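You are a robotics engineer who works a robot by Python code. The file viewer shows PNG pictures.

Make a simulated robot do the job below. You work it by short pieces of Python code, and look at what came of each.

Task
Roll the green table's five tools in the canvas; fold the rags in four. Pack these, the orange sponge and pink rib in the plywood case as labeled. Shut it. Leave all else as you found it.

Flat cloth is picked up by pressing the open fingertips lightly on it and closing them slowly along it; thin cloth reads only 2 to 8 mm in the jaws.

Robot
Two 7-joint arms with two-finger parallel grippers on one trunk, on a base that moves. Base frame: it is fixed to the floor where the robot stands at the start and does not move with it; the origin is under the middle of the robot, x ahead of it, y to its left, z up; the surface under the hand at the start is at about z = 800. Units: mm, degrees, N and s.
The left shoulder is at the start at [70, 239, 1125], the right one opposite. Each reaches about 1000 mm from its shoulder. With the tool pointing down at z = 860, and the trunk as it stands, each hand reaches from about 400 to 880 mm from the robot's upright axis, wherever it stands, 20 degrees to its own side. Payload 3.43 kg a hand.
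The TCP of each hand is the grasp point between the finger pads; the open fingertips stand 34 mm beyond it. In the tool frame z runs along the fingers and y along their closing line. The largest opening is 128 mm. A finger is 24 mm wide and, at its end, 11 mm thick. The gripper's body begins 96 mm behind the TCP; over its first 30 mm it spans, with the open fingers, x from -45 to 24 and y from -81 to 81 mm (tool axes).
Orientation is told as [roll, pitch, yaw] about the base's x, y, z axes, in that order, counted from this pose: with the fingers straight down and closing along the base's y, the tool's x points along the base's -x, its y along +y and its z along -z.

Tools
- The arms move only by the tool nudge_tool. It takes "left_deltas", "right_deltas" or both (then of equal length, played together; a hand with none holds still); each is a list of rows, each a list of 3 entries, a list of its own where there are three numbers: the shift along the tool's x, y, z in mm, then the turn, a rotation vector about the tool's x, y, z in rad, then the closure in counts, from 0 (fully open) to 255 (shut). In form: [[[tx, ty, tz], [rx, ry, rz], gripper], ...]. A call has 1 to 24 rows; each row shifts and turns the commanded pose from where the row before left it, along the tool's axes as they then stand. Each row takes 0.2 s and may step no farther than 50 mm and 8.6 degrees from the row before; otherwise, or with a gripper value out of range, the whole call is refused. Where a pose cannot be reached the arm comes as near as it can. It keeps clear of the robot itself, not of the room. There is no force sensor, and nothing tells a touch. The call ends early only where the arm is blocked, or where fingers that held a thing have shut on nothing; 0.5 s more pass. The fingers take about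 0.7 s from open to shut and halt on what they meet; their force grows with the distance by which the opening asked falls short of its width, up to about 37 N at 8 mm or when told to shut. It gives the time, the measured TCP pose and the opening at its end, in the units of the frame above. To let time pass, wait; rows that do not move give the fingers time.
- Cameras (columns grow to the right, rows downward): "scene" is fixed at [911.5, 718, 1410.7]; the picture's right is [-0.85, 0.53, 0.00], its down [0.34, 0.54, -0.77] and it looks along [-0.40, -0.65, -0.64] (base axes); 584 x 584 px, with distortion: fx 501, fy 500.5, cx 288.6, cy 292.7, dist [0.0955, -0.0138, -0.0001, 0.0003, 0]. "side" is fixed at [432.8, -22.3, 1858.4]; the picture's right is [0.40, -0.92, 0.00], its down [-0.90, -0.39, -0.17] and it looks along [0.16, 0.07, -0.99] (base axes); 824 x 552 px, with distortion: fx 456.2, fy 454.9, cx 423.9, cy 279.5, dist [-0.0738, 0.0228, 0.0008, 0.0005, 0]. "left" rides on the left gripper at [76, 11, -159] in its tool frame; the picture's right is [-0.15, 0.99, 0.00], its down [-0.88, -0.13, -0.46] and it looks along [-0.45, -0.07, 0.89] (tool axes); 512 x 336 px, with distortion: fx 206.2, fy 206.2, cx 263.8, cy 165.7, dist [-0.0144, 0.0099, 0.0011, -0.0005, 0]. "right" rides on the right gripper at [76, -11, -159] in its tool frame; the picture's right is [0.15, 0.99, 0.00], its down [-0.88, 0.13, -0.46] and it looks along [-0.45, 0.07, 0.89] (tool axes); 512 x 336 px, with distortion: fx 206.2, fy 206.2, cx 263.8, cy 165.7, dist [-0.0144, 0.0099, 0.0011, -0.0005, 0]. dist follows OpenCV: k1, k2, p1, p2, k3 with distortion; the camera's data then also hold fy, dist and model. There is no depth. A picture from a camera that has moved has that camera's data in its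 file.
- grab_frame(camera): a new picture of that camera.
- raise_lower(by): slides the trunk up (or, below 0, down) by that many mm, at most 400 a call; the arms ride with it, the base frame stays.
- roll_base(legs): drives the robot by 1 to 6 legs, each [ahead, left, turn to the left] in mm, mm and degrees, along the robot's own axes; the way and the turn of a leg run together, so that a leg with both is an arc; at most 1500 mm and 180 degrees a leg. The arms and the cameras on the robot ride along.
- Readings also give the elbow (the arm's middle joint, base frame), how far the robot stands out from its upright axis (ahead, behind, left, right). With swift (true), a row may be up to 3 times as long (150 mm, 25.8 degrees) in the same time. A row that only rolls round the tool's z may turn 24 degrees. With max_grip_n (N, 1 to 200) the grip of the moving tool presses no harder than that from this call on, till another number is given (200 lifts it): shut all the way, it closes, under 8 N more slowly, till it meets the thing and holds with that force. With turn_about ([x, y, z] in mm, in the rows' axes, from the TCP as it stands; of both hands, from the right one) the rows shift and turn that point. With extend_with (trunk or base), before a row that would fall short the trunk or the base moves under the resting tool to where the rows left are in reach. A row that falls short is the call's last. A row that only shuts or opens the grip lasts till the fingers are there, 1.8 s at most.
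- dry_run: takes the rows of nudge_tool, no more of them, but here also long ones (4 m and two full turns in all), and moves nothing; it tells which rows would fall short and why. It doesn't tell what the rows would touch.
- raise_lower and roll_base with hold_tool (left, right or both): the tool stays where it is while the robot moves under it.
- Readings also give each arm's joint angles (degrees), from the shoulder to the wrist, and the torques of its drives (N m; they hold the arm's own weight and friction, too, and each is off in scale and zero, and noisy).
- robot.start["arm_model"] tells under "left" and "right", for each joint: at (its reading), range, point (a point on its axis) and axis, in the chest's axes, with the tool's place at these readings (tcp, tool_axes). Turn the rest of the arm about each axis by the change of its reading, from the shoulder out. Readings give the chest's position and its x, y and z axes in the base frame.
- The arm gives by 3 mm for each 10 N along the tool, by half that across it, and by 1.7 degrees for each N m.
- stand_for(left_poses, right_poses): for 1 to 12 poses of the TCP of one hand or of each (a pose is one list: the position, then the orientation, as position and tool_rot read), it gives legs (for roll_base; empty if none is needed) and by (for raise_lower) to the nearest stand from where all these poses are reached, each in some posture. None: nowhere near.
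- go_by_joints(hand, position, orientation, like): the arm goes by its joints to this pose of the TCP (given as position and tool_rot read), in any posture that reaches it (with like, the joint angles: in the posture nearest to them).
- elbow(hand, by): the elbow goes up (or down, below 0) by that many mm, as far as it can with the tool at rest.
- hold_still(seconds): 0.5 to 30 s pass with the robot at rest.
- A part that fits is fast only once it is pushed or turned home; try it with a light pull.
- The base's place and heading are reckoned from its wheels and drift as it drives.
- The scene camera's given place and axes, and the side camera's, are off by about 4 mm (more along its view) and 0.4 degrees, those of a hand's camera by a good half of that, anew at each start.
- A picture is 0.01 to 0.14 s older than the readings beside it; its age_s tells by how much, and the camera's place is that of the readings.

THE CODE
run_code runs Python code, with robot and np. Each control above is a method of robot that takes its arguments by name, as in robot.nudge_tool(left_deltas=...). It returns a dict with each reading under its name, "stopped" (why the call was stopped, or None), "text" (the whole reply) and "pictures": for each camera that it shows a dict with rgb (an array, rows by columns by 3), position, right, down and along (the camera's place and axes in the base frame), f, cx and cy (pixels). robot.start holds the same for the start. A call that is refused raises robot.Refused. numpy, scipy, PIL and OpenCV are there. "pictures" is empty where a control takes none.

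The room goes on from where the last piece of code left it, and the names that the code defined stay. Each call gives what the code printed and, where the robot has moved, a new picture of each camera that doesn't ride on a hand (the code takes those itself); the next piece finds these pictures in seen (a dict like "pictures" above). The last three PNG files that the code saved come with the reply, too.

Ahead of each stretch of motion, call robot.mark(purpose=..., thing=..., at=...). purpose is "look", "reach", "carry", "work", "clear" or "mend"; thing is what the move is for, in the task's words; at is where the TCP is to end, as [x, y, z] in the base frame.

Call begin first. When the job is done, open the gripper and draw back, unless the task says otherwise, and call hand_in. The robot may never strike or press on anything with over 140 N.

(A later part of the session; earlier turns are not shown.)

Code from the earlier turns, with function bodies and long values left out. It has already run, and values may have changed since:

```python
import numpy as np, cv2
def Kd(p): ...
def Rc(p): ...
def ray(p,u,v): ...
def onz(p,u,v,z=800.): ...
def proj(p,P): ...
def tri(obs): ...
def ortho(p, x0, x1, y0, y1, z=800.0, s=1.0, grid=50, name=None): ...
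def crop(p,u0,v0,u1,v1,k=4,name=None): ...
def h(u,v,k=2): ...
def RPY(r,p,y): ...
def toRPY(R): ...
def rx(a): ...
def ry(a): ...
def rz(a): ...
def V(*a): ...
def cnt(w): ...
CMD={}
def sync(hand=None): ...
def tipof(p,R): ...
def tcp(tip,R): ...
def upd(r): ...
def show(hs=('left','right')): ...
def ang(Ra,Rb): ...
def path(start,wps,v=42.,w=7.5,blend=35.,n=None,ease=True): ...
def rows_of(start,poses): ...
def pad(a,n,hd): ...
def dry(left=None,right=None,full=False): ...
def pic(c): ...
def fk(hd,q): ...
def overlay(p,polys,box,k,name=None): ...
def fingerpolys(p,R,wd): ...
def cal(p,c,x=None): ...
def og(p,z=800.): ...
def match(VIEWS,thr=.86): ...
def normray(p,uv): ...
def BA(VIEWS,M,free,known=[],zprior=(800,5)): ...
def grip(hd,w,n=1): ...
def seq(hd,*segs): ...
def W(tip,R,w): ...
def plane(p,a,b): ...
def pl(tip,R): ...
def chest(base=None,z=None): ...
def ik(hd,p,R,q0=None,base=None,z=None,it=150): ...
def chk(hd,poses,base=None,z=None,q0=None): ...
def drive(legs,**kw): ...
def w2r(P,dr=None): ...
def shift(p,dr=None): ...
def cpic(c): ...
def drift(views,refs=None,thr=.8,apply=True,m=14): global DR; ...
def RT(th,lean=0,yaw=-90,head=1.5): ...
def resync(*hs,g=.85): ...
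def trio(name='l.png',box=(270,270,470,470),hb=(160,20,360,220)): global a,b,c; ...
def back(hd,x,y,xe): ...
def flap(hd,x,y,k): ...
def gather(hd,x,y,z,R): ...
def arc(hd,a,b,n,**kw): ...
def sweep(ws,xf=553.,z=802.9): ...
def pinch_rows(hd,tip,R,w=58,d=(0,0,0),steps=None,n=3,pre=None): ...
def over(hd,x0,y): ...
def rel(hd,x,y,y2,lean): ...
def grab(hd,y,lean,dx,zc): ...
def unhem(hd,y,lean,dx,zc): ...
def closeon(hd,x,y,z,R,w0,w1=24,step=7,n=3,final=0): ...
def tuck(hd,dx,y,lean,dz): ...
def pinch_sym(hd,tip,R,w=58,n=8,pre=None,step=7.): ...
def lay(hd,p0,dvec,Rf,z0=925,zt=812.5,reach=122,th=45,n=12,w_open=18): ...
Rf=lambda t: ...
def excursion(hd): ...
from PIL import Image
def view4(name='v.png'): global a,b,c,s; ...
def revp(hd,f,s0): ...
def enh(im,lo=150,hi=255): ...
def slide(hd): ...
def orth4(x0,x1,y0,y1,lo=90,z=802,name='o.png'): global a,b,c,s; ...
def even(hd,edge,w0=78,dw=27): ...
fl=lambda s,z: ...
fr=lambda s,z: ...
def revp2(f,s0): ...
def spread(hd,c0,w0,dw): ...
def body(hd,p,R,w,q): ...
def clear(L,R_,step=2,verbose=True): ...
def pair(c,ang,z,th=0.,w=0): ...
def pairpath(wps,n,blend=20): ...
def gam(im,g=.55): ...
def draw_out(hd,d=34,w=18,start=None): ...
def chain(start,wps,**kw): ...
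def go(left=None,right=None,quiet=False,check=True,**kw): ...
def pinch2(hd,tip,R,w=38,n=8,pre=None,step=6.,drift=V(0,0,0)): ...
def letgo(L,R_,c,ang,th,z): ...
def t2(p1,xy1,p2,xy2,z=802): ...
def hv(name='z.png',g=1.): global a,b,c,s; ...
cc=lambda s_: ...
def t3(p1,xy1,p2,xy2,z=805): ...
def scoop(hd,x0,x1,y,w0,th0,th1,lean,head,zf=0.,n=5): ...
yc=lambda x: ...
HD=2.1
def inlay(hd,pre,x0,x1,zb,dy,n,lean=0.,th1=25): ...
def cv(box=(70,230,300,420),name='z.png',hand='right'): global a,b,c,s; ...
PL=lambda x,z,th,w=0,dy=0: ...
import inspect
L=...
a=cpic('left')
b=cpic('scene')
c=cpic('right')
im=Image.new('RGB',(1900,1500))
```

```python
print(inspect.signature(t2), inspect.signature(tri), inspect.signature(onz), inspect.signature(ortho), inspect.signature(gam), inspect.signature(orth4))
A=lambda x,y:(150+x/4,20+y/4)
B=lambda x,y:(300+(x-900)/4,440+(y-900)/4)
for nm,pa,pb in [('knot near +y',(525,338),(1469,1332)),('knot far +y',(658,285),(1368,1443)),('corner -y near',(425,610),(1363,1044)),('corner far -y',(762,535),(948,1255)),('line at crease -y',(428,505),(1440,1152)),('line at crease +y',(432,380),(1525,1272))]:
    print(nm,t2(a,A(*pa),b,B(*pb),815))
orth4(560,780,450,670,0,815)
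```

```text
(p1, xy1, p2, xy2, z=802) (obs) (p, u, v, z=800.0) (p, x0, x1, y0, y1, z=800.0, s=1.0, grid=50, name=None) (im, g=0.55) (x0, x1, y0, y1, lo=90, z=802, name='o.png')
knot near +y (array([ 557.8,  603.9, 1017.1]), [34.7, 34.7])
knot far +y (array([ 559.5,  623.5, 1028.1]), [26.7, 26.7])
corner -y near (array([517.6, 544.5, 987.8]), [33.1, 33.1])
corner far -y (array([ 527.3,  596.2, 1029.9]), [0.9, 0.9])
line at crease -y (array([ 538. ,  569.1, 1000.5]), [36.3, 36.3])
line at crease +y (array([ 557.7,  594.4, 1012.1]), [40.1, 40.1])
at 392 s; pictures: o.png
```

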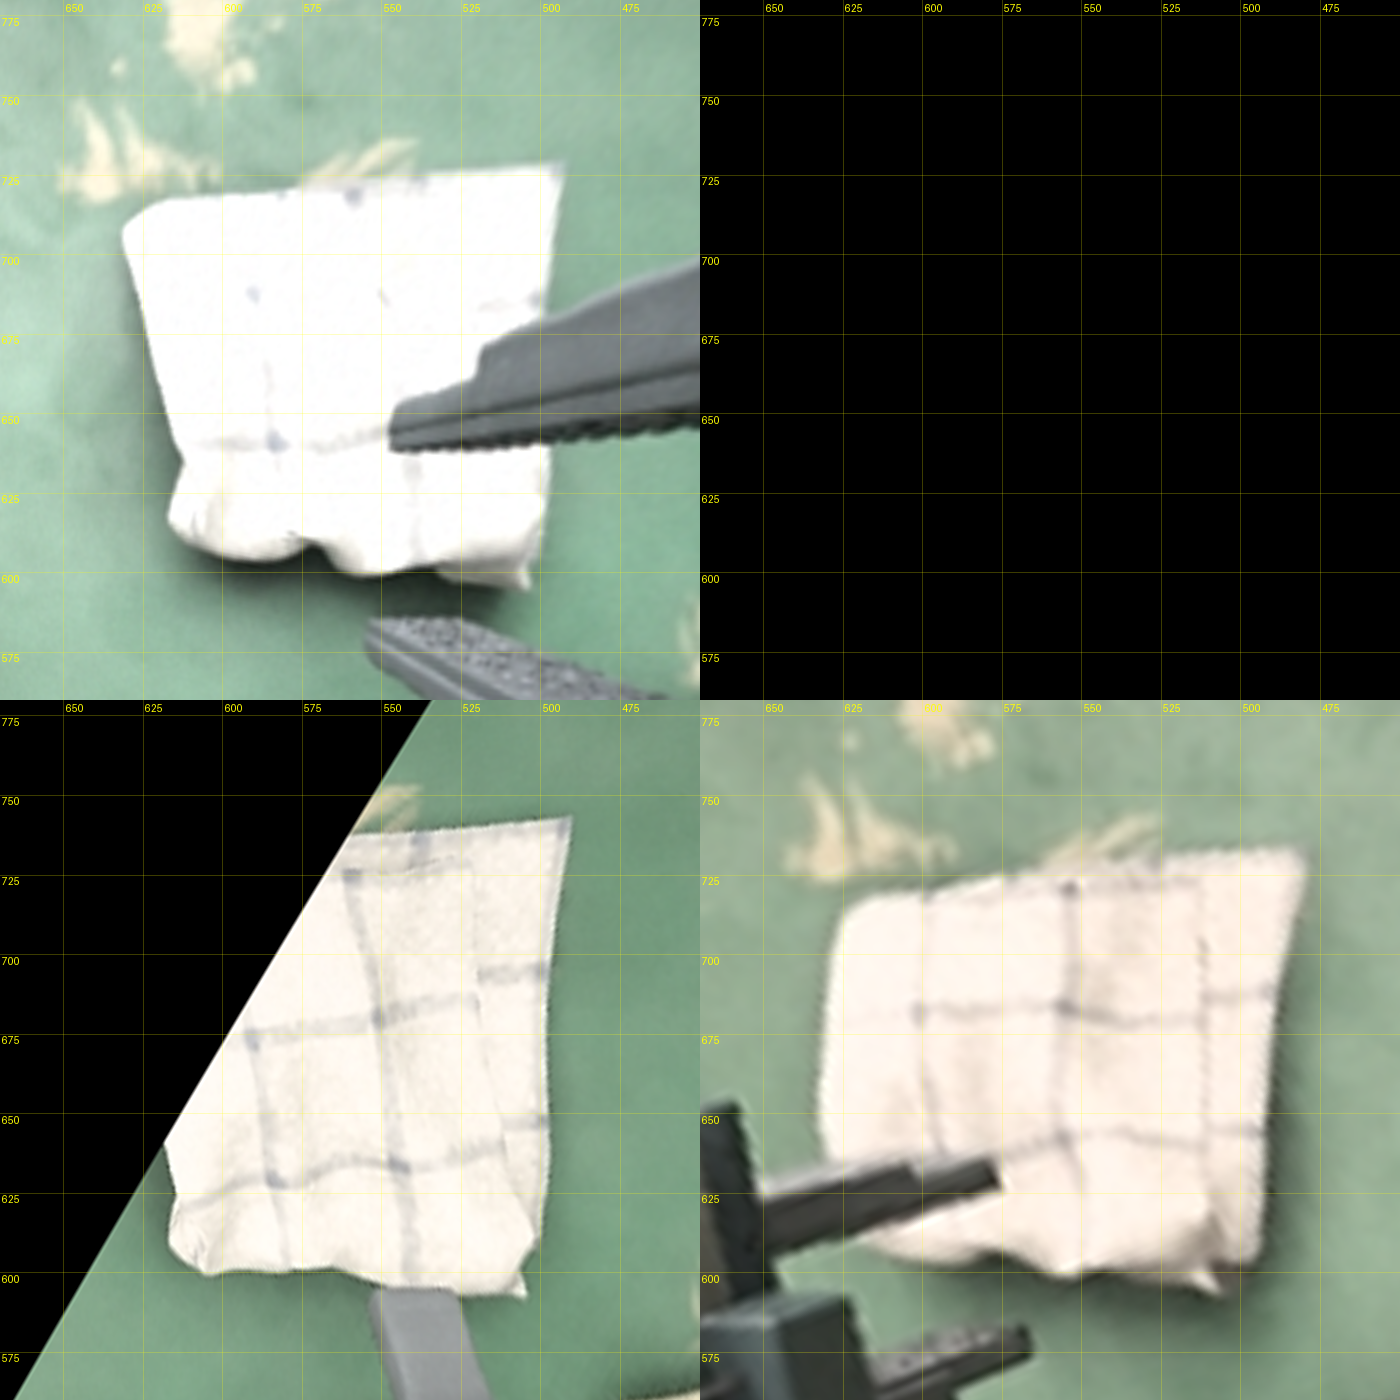

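```python
robot.mark(purpose='reach',thing='white rag',at=[602,558,836])
L=scoop('left',612,617,557,41,26,26,0,-2,zf=0.5,n=4)
go(left=L)
a=cpic('left'); b=cpic('scene'); s=cpic('side')
im=Image.new('RGB',(1900,900)); im.paste(crop(a,150,0,420,200,4),(0,0)); im.paste(crop(b,300,440,500,584,4),(1100,0)); im.save('z.png')
```

```text
t 395.7 stopped None base [92.5, 267.0, -0.2] chest z 1126.4
  left tcp [603.2 558.9 838.5] rot [26.3, 0.1, -92.0] tip [618.3 558.4 808. ] open 3.4 err [1.1 1.6 1.7] q [103.3, 61.4, -122.1, 138.9, 50.7, -67.6, -4.5] elb [396.0, 866.0, 1163.0]
at 396 s; pictures: scene, side, z.png
```

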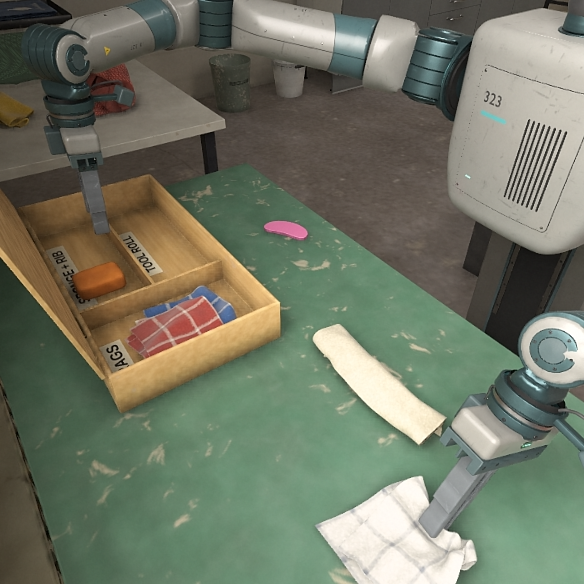

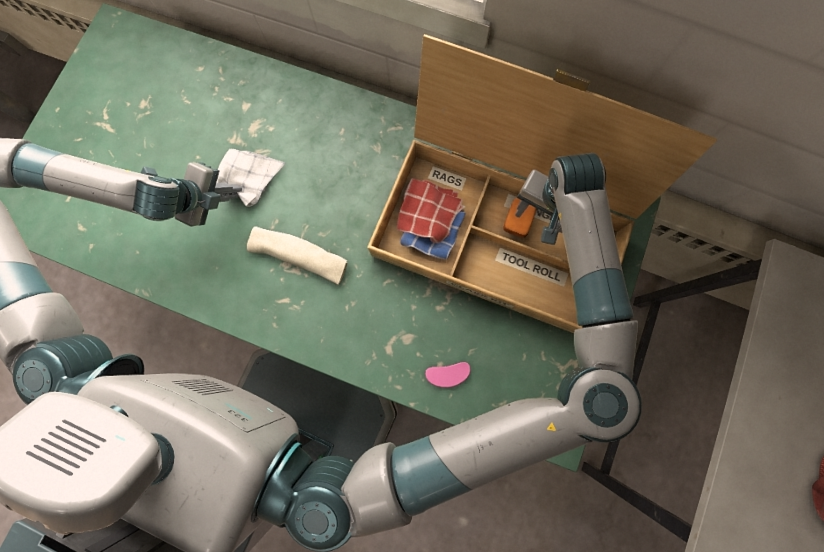

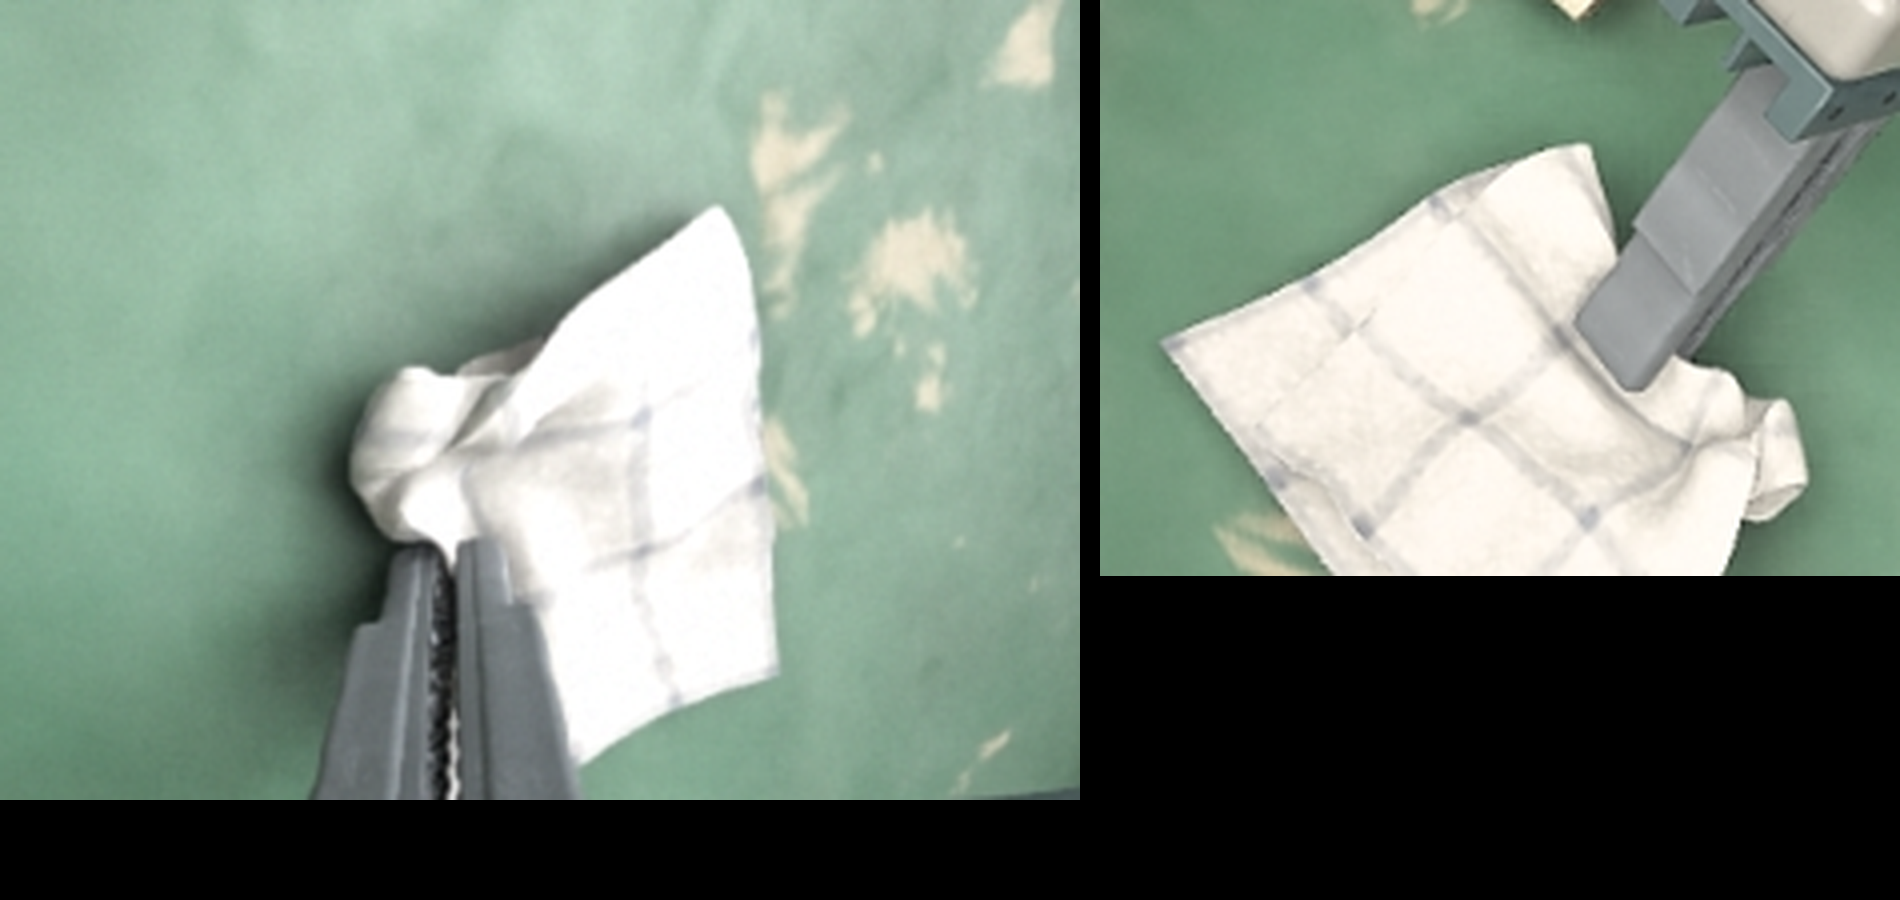

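```python
robot.mark(purpose='carry',thing='white rag',at=[735,400,1040])
P=lambda x,y,z,th,h:W(V(x,y,z),RT(th,0,head=h),0)
L=seq('left',('p',[P(622,557,835,24,-2),P(650,556,890,20,-1.5),P(695,550,945,17,-1),P(722,490,990,15,0),P(745,400,1008,14,1)],dict(n=13,blend=30)))
go(left=L)
a=cpic('left'); b=cpic('scene'); s=cpic('side'); c=cpic('right')
u,v=proj(b,V(745,400,945))[:2] if np.ndim(proj(b,V(745,400,945)))==1 else proj(b,V(745,400,945))[0][:2]
u,v=int(u),int(v)
im=Image.new('RGB',(1900,1500)); im.paste(crop(a,170,40,370,200,4),(0,0)); im.paste(crop(b,u-100,v-110,u+100,v+90,5),(850,0)); im.paste(crop(s,230,110,390,270,4),(0,700)); im.save('z.png')
```

```text
t 398.9 stopped None base [92.5, 267.0, -0.2] chest z 1125.3
  left tcp [ 736.9  401.3 1040.6] rot [14.2, -0.2, -89.1] tip [ 745.2  401.3 1007.6] open 3.2 err [ 0.1  1.4 -0.4] q [118.9, 30.9, -108.3, 102.3, 100.0, -77.1, -20.6] elb [510.0, 696.0, 1302.0]
at 399 s; pictures: scene, side, z.png
```

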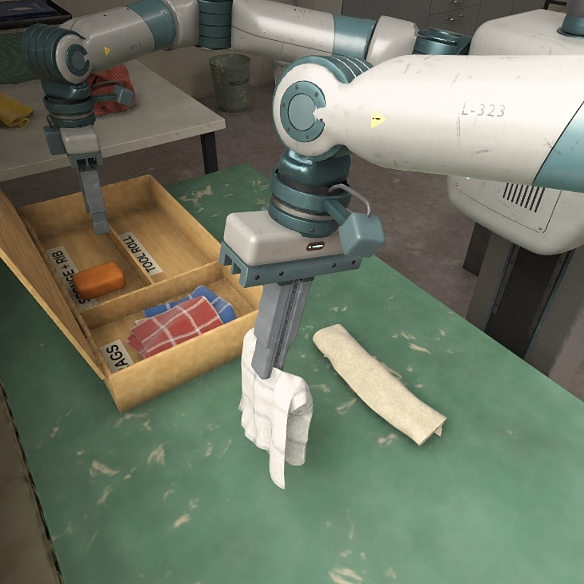

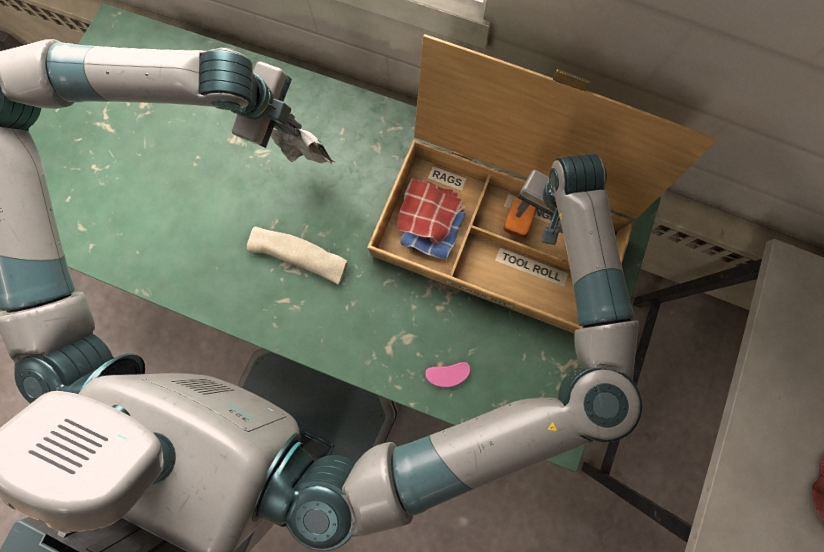

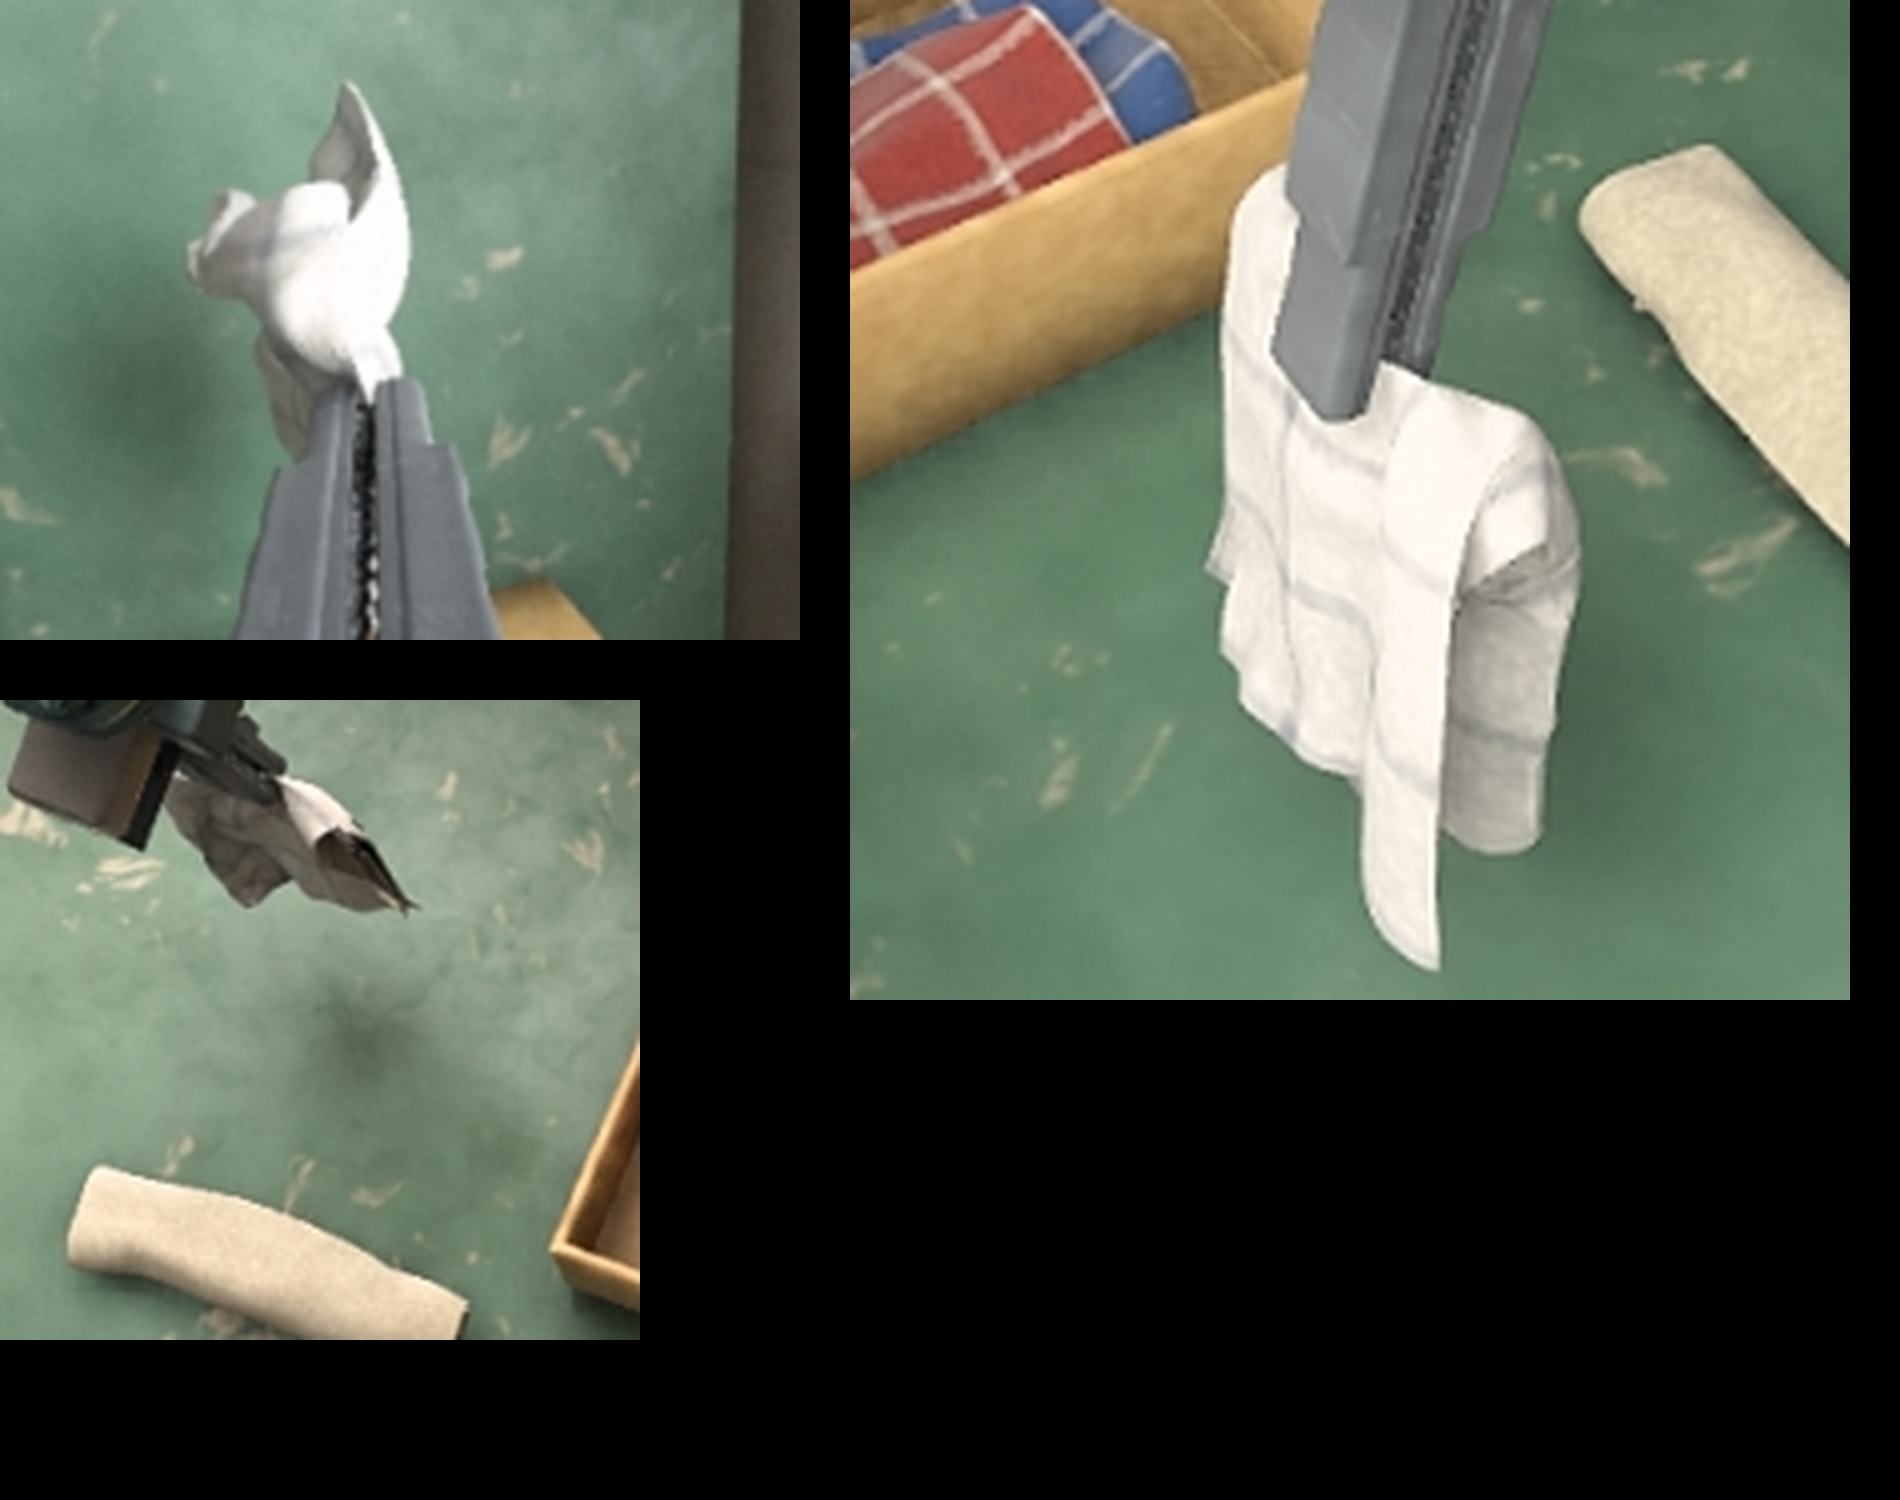

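```python
robot.mark(purpose='carry',thing='white rag',at=[832,98,985])
L=seq('left',('p',[P(800,230,1018,16,HD),PL(842,1016,18,0,2),PL(846,985,20,0,0),PL(846,955,22,0,0)],dict(n=14,blend=26)))
print(min(x[1] for x in clear(L,pad([CMD['right']],len(L),'right'),2)))
go(left=L)
def cv2():
    global a,b,c,s
    a=cpic('left'); b=cpic('scene'); c=cpic('right'); s=cpic('side')
    im=Image.new('RGB',(1900,1600)); im.paste(crop(a,150,40,350,200,5),(0,0)); im.paste(crop(c,340,20,512,210,5),(1020,0)); im.paste(crop(b,80,240,290,410,4),(0,900)); im.paste(crop(s,380,140,500,270,5),(1020,950)); im.save('z.png')
cv2()
```

```text
[(0, 393, 29, 52, 0.1), (2, 339, 27, 52, 0.1), (4, 281, 25, 52, 0.1), (6, 223, 23, 52, 0.1), (8, 164, 21, 52, 0.1), (10, 109, 21, 52, 0.1), (12, 97, 23, 52, 0.1), (13, 97, 24, 52, 0.1)]
q [ 107.  -12. -109.   55.   96.  -73.  -21.] [ 103.   48. -101.   80.  -83.   87. -143.]
97
t 403.5 stopped None base [92.5, 267.0, -0.2] chest z 1126.1
  left tcp [834.2 100.  986.2] rot [21.9, 0.0, -87.9] tip [846.9 100.5 954.7] open 3.2 err [ 0.9  1.8 -0.3] q [107.8, -11.6, -109.0, 56.8, 96.1, -73.2, -19.7] elb [565.0, 387.0, 1242.0]
at 404 s; pictures: scene, side, z.png
```

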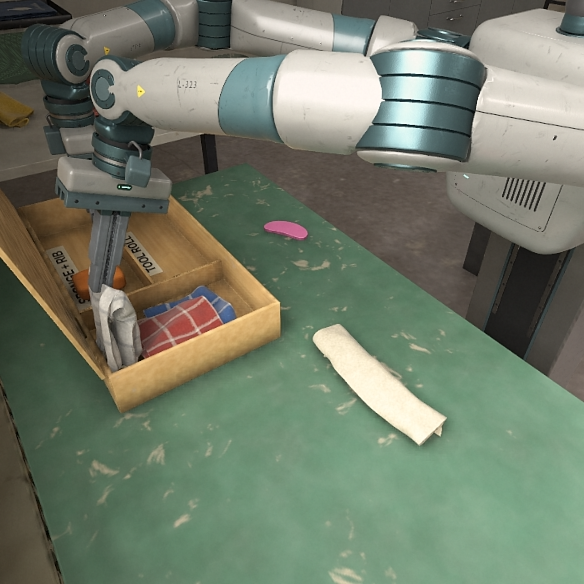

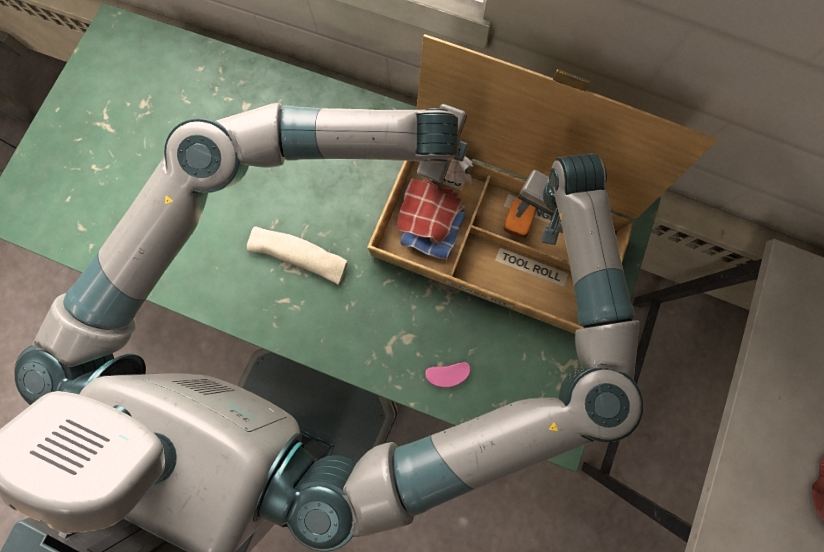

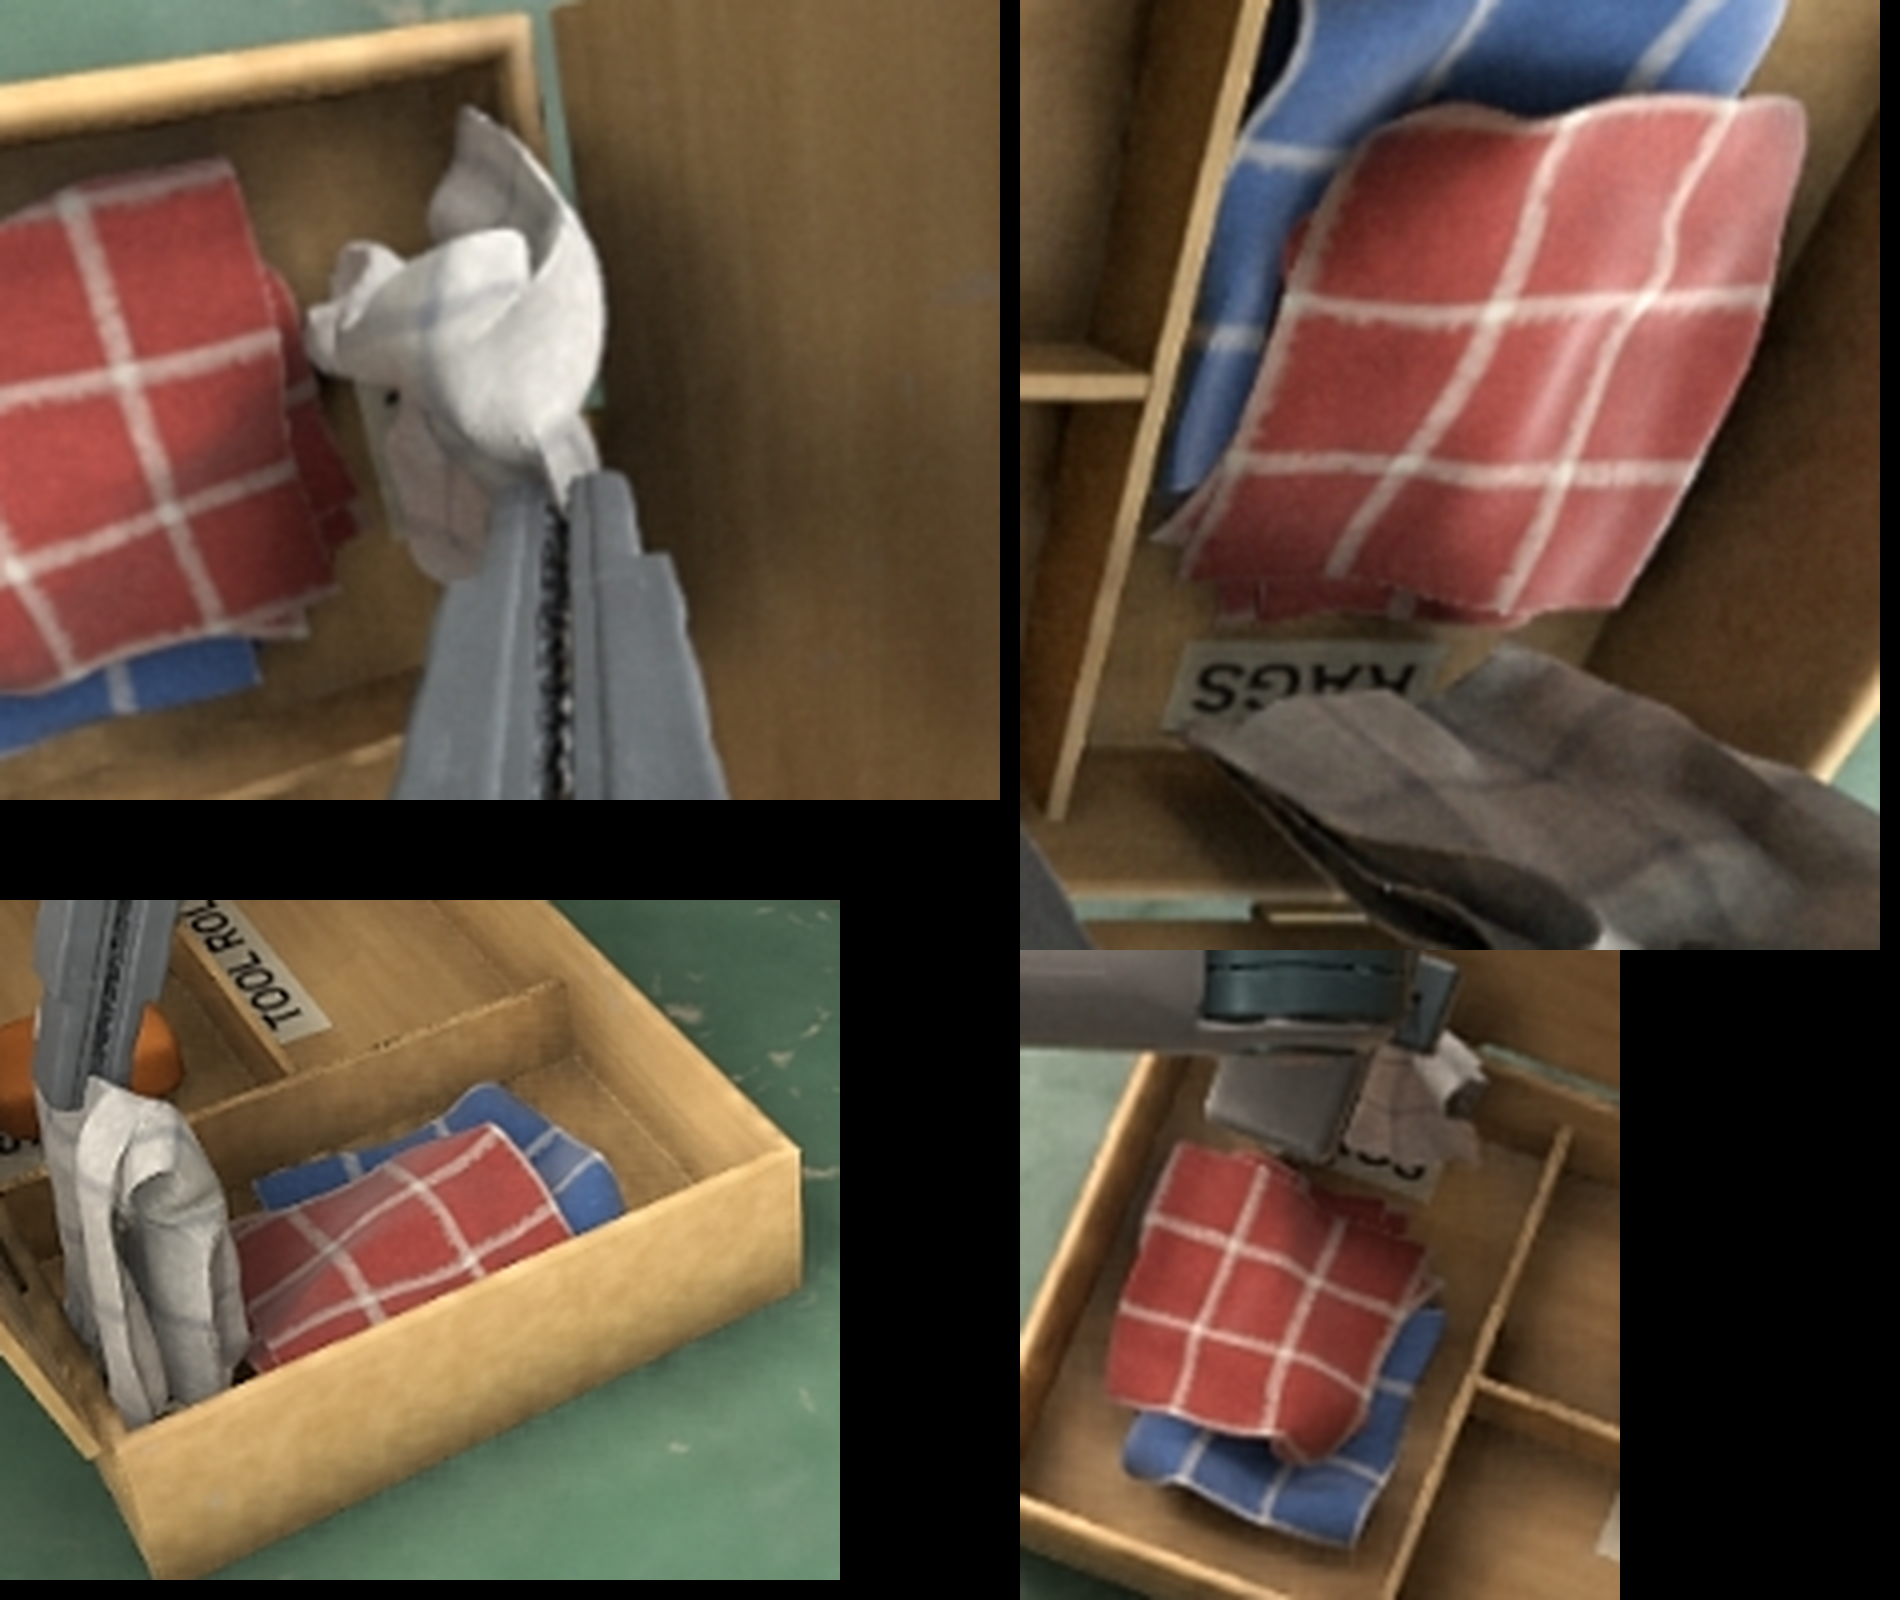

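```python
robot.mark(purpose='carry',thing='white rag',at=[700,93,888])
L=seq('left',('p',[PL(843,936,23,0,0),PL(818,922,25,0,-1),PL(785,905,25,0,-2),PL(755,887,25,0,-3)],dict(n=8,blend=14)))
go(left=L)
cv2()
```

```text
t 406.0 stopped None base [92.5, 267.0, -0.2] chest z 1125.8
  left tcp [740.8  94.1 917.4] rot [24.7, 0.1, -87.9] tip [755.   94.7 886.5] open 3.2 err [ 0.2  2.4 -0.4] q [109.5, -9.7, -114.3, 81.9, 87.8, -67.0, 5.2] elb [566.0, 402.0, 1253.0]
at 406 s; pictures: scene, side, z.png
```

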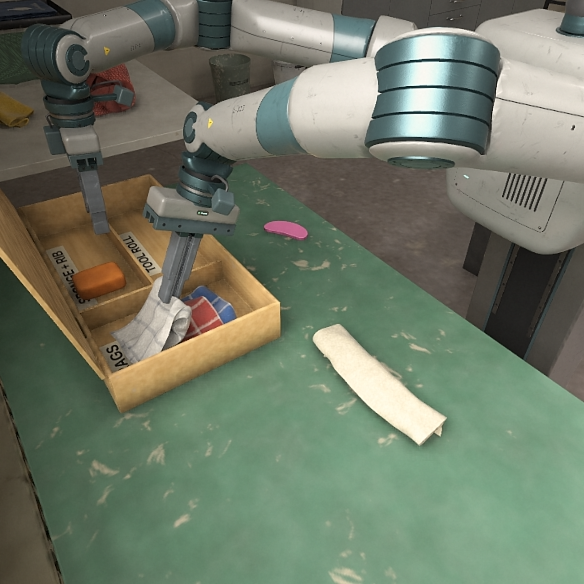

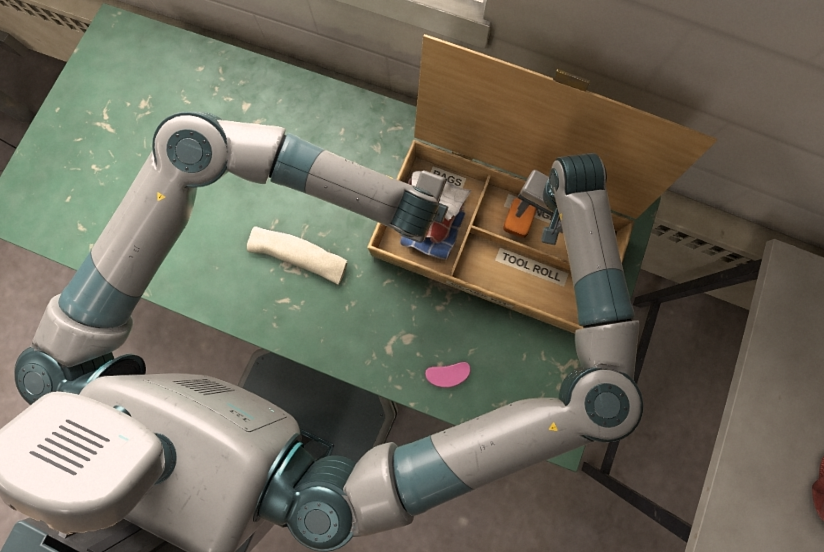

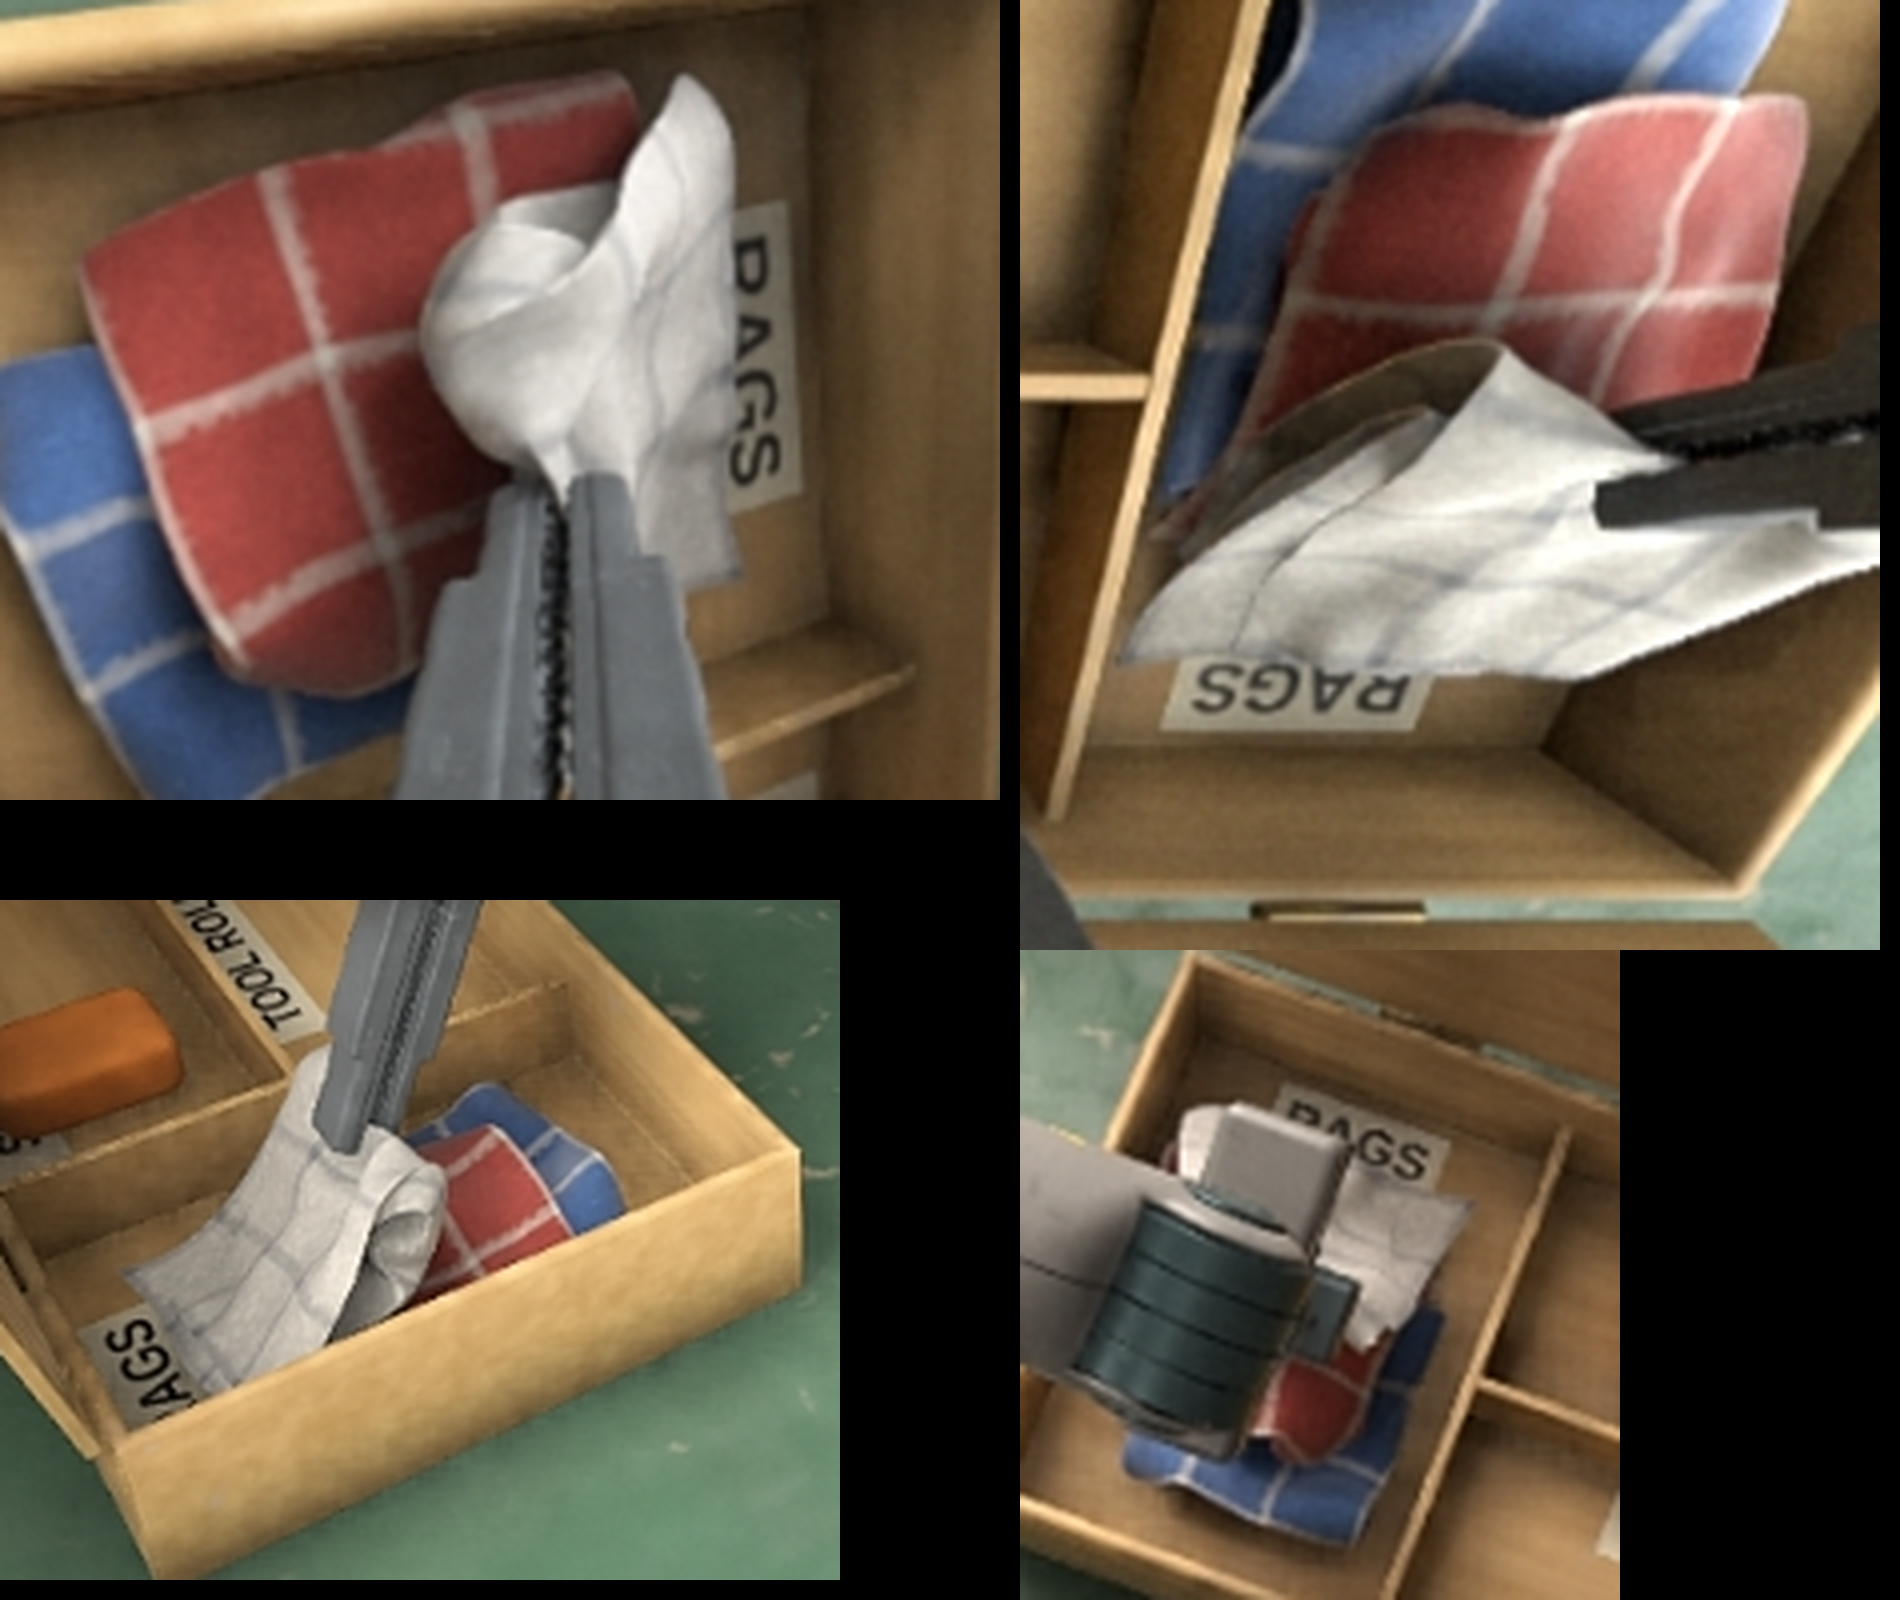

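```python
im=Image.new('RGB',(1900,1000)); im.paste(gam(crop(a,220,45,310,155,9),1.4),(0,0)); im.paste(gam(crop(b,105,270,205,370,10),1.2),(850,0)); im.save('z.png')
```

```text
at 406 s; pictures: z.png
```

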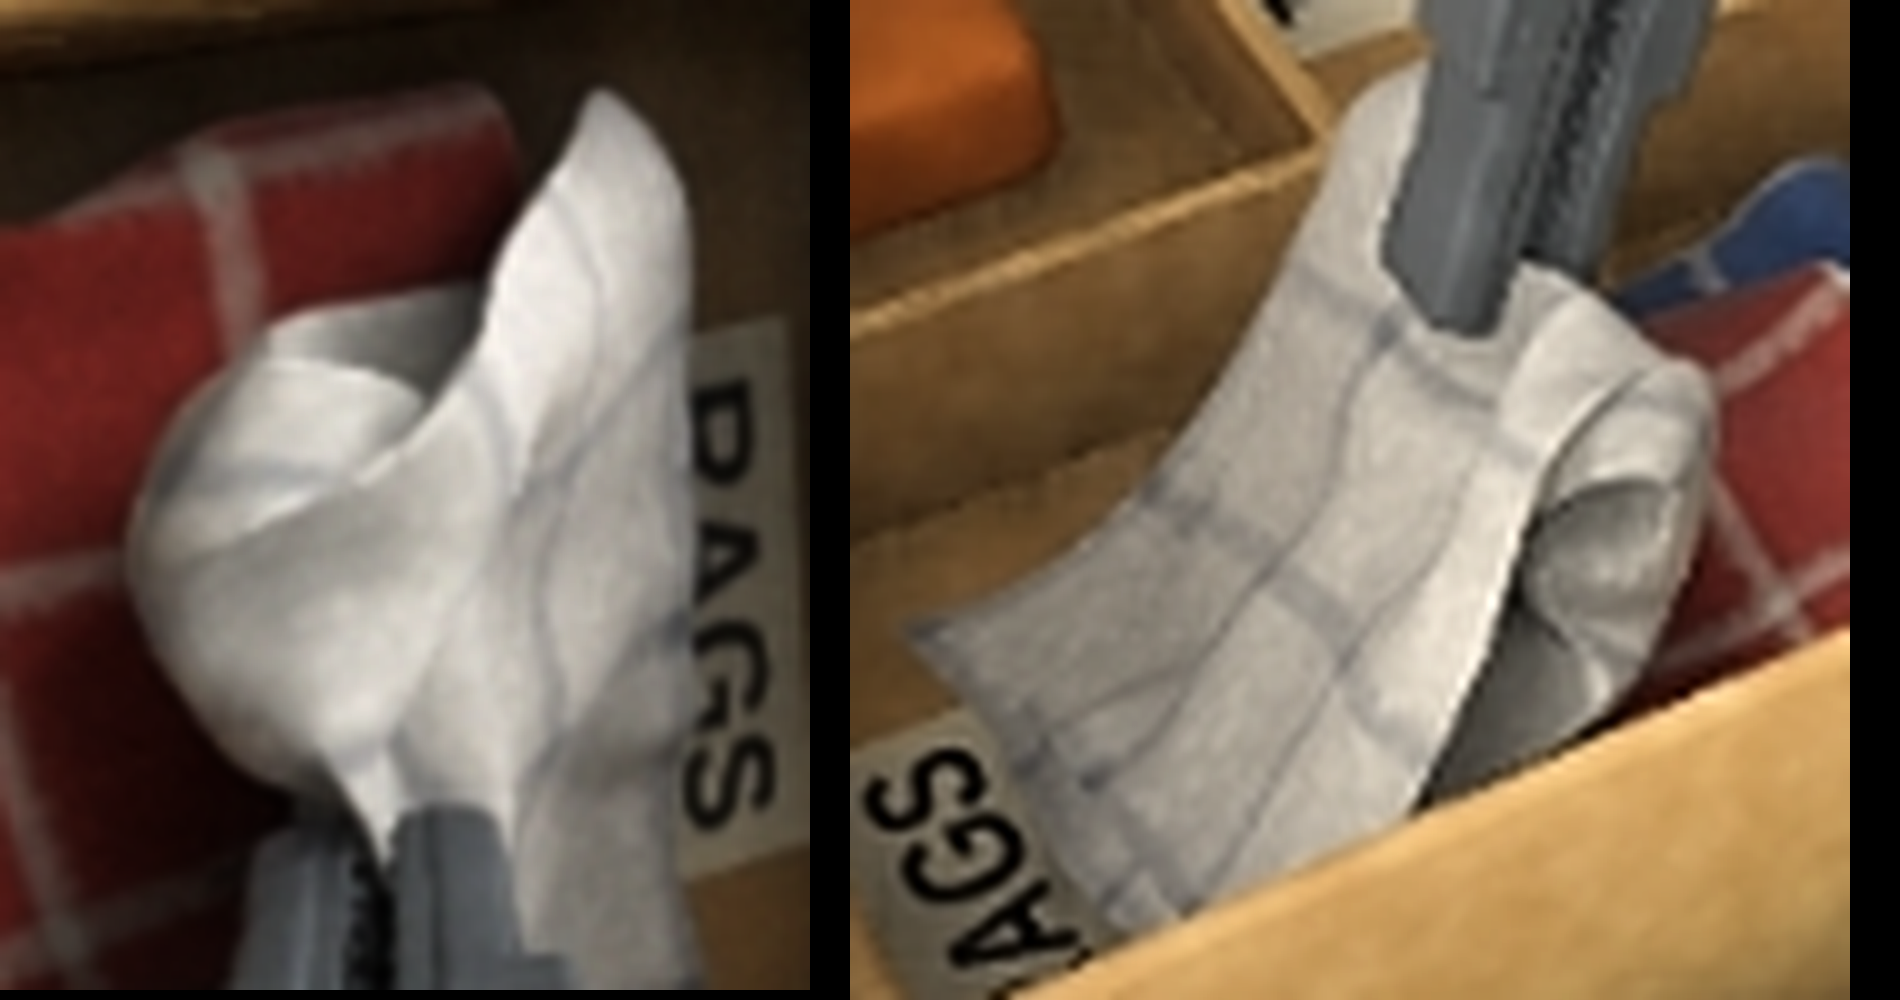

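```python
PLl=lambda x,z,th,w,dy,ln:W(V(x,yc(x)+dy,z),RT(th,ln,head=HD),w)
L=seq('left',('p',[PLl(733,873,26,0,-5,5),PLl(716,858,27,0,-8,8),PLl(708,846,27,0,-9,8)],dict(n=6,blend=12)))
print(min(x[1] for x in clear(L,pad([CMD['right']],len(L),'right'),2)))
go(left=L)
cv2()
```

```text
[(0, 93, 34, 51, 0.0), (2, 89, 34, 51, 0.0), (4, 97, 34, 51, 0.0), (5, 100, 34, 51, 0.0)]
q [ 106.  -17. -115.   82.   84.  -75.   14.] [ 103.   48. -101.   80.  -83.   87. -143.]
89
t 407.6 stopped None base [92.5, 267.0, -0.2] chest z 1125.9
  left tcp [693.3  81.8 875.9] rot [27.2, 7.3, -84.2] tip [708.4  87.2 845.9] open 3.2 err [ 0.4  2.6 -0.1] q [106.6, -16.4, -115.6, 83.1, 84.3, -75.4, 14.8] elb [558.0, 354.0, 1228.0]
at 408 s; pictures: scene, side, z.png
```

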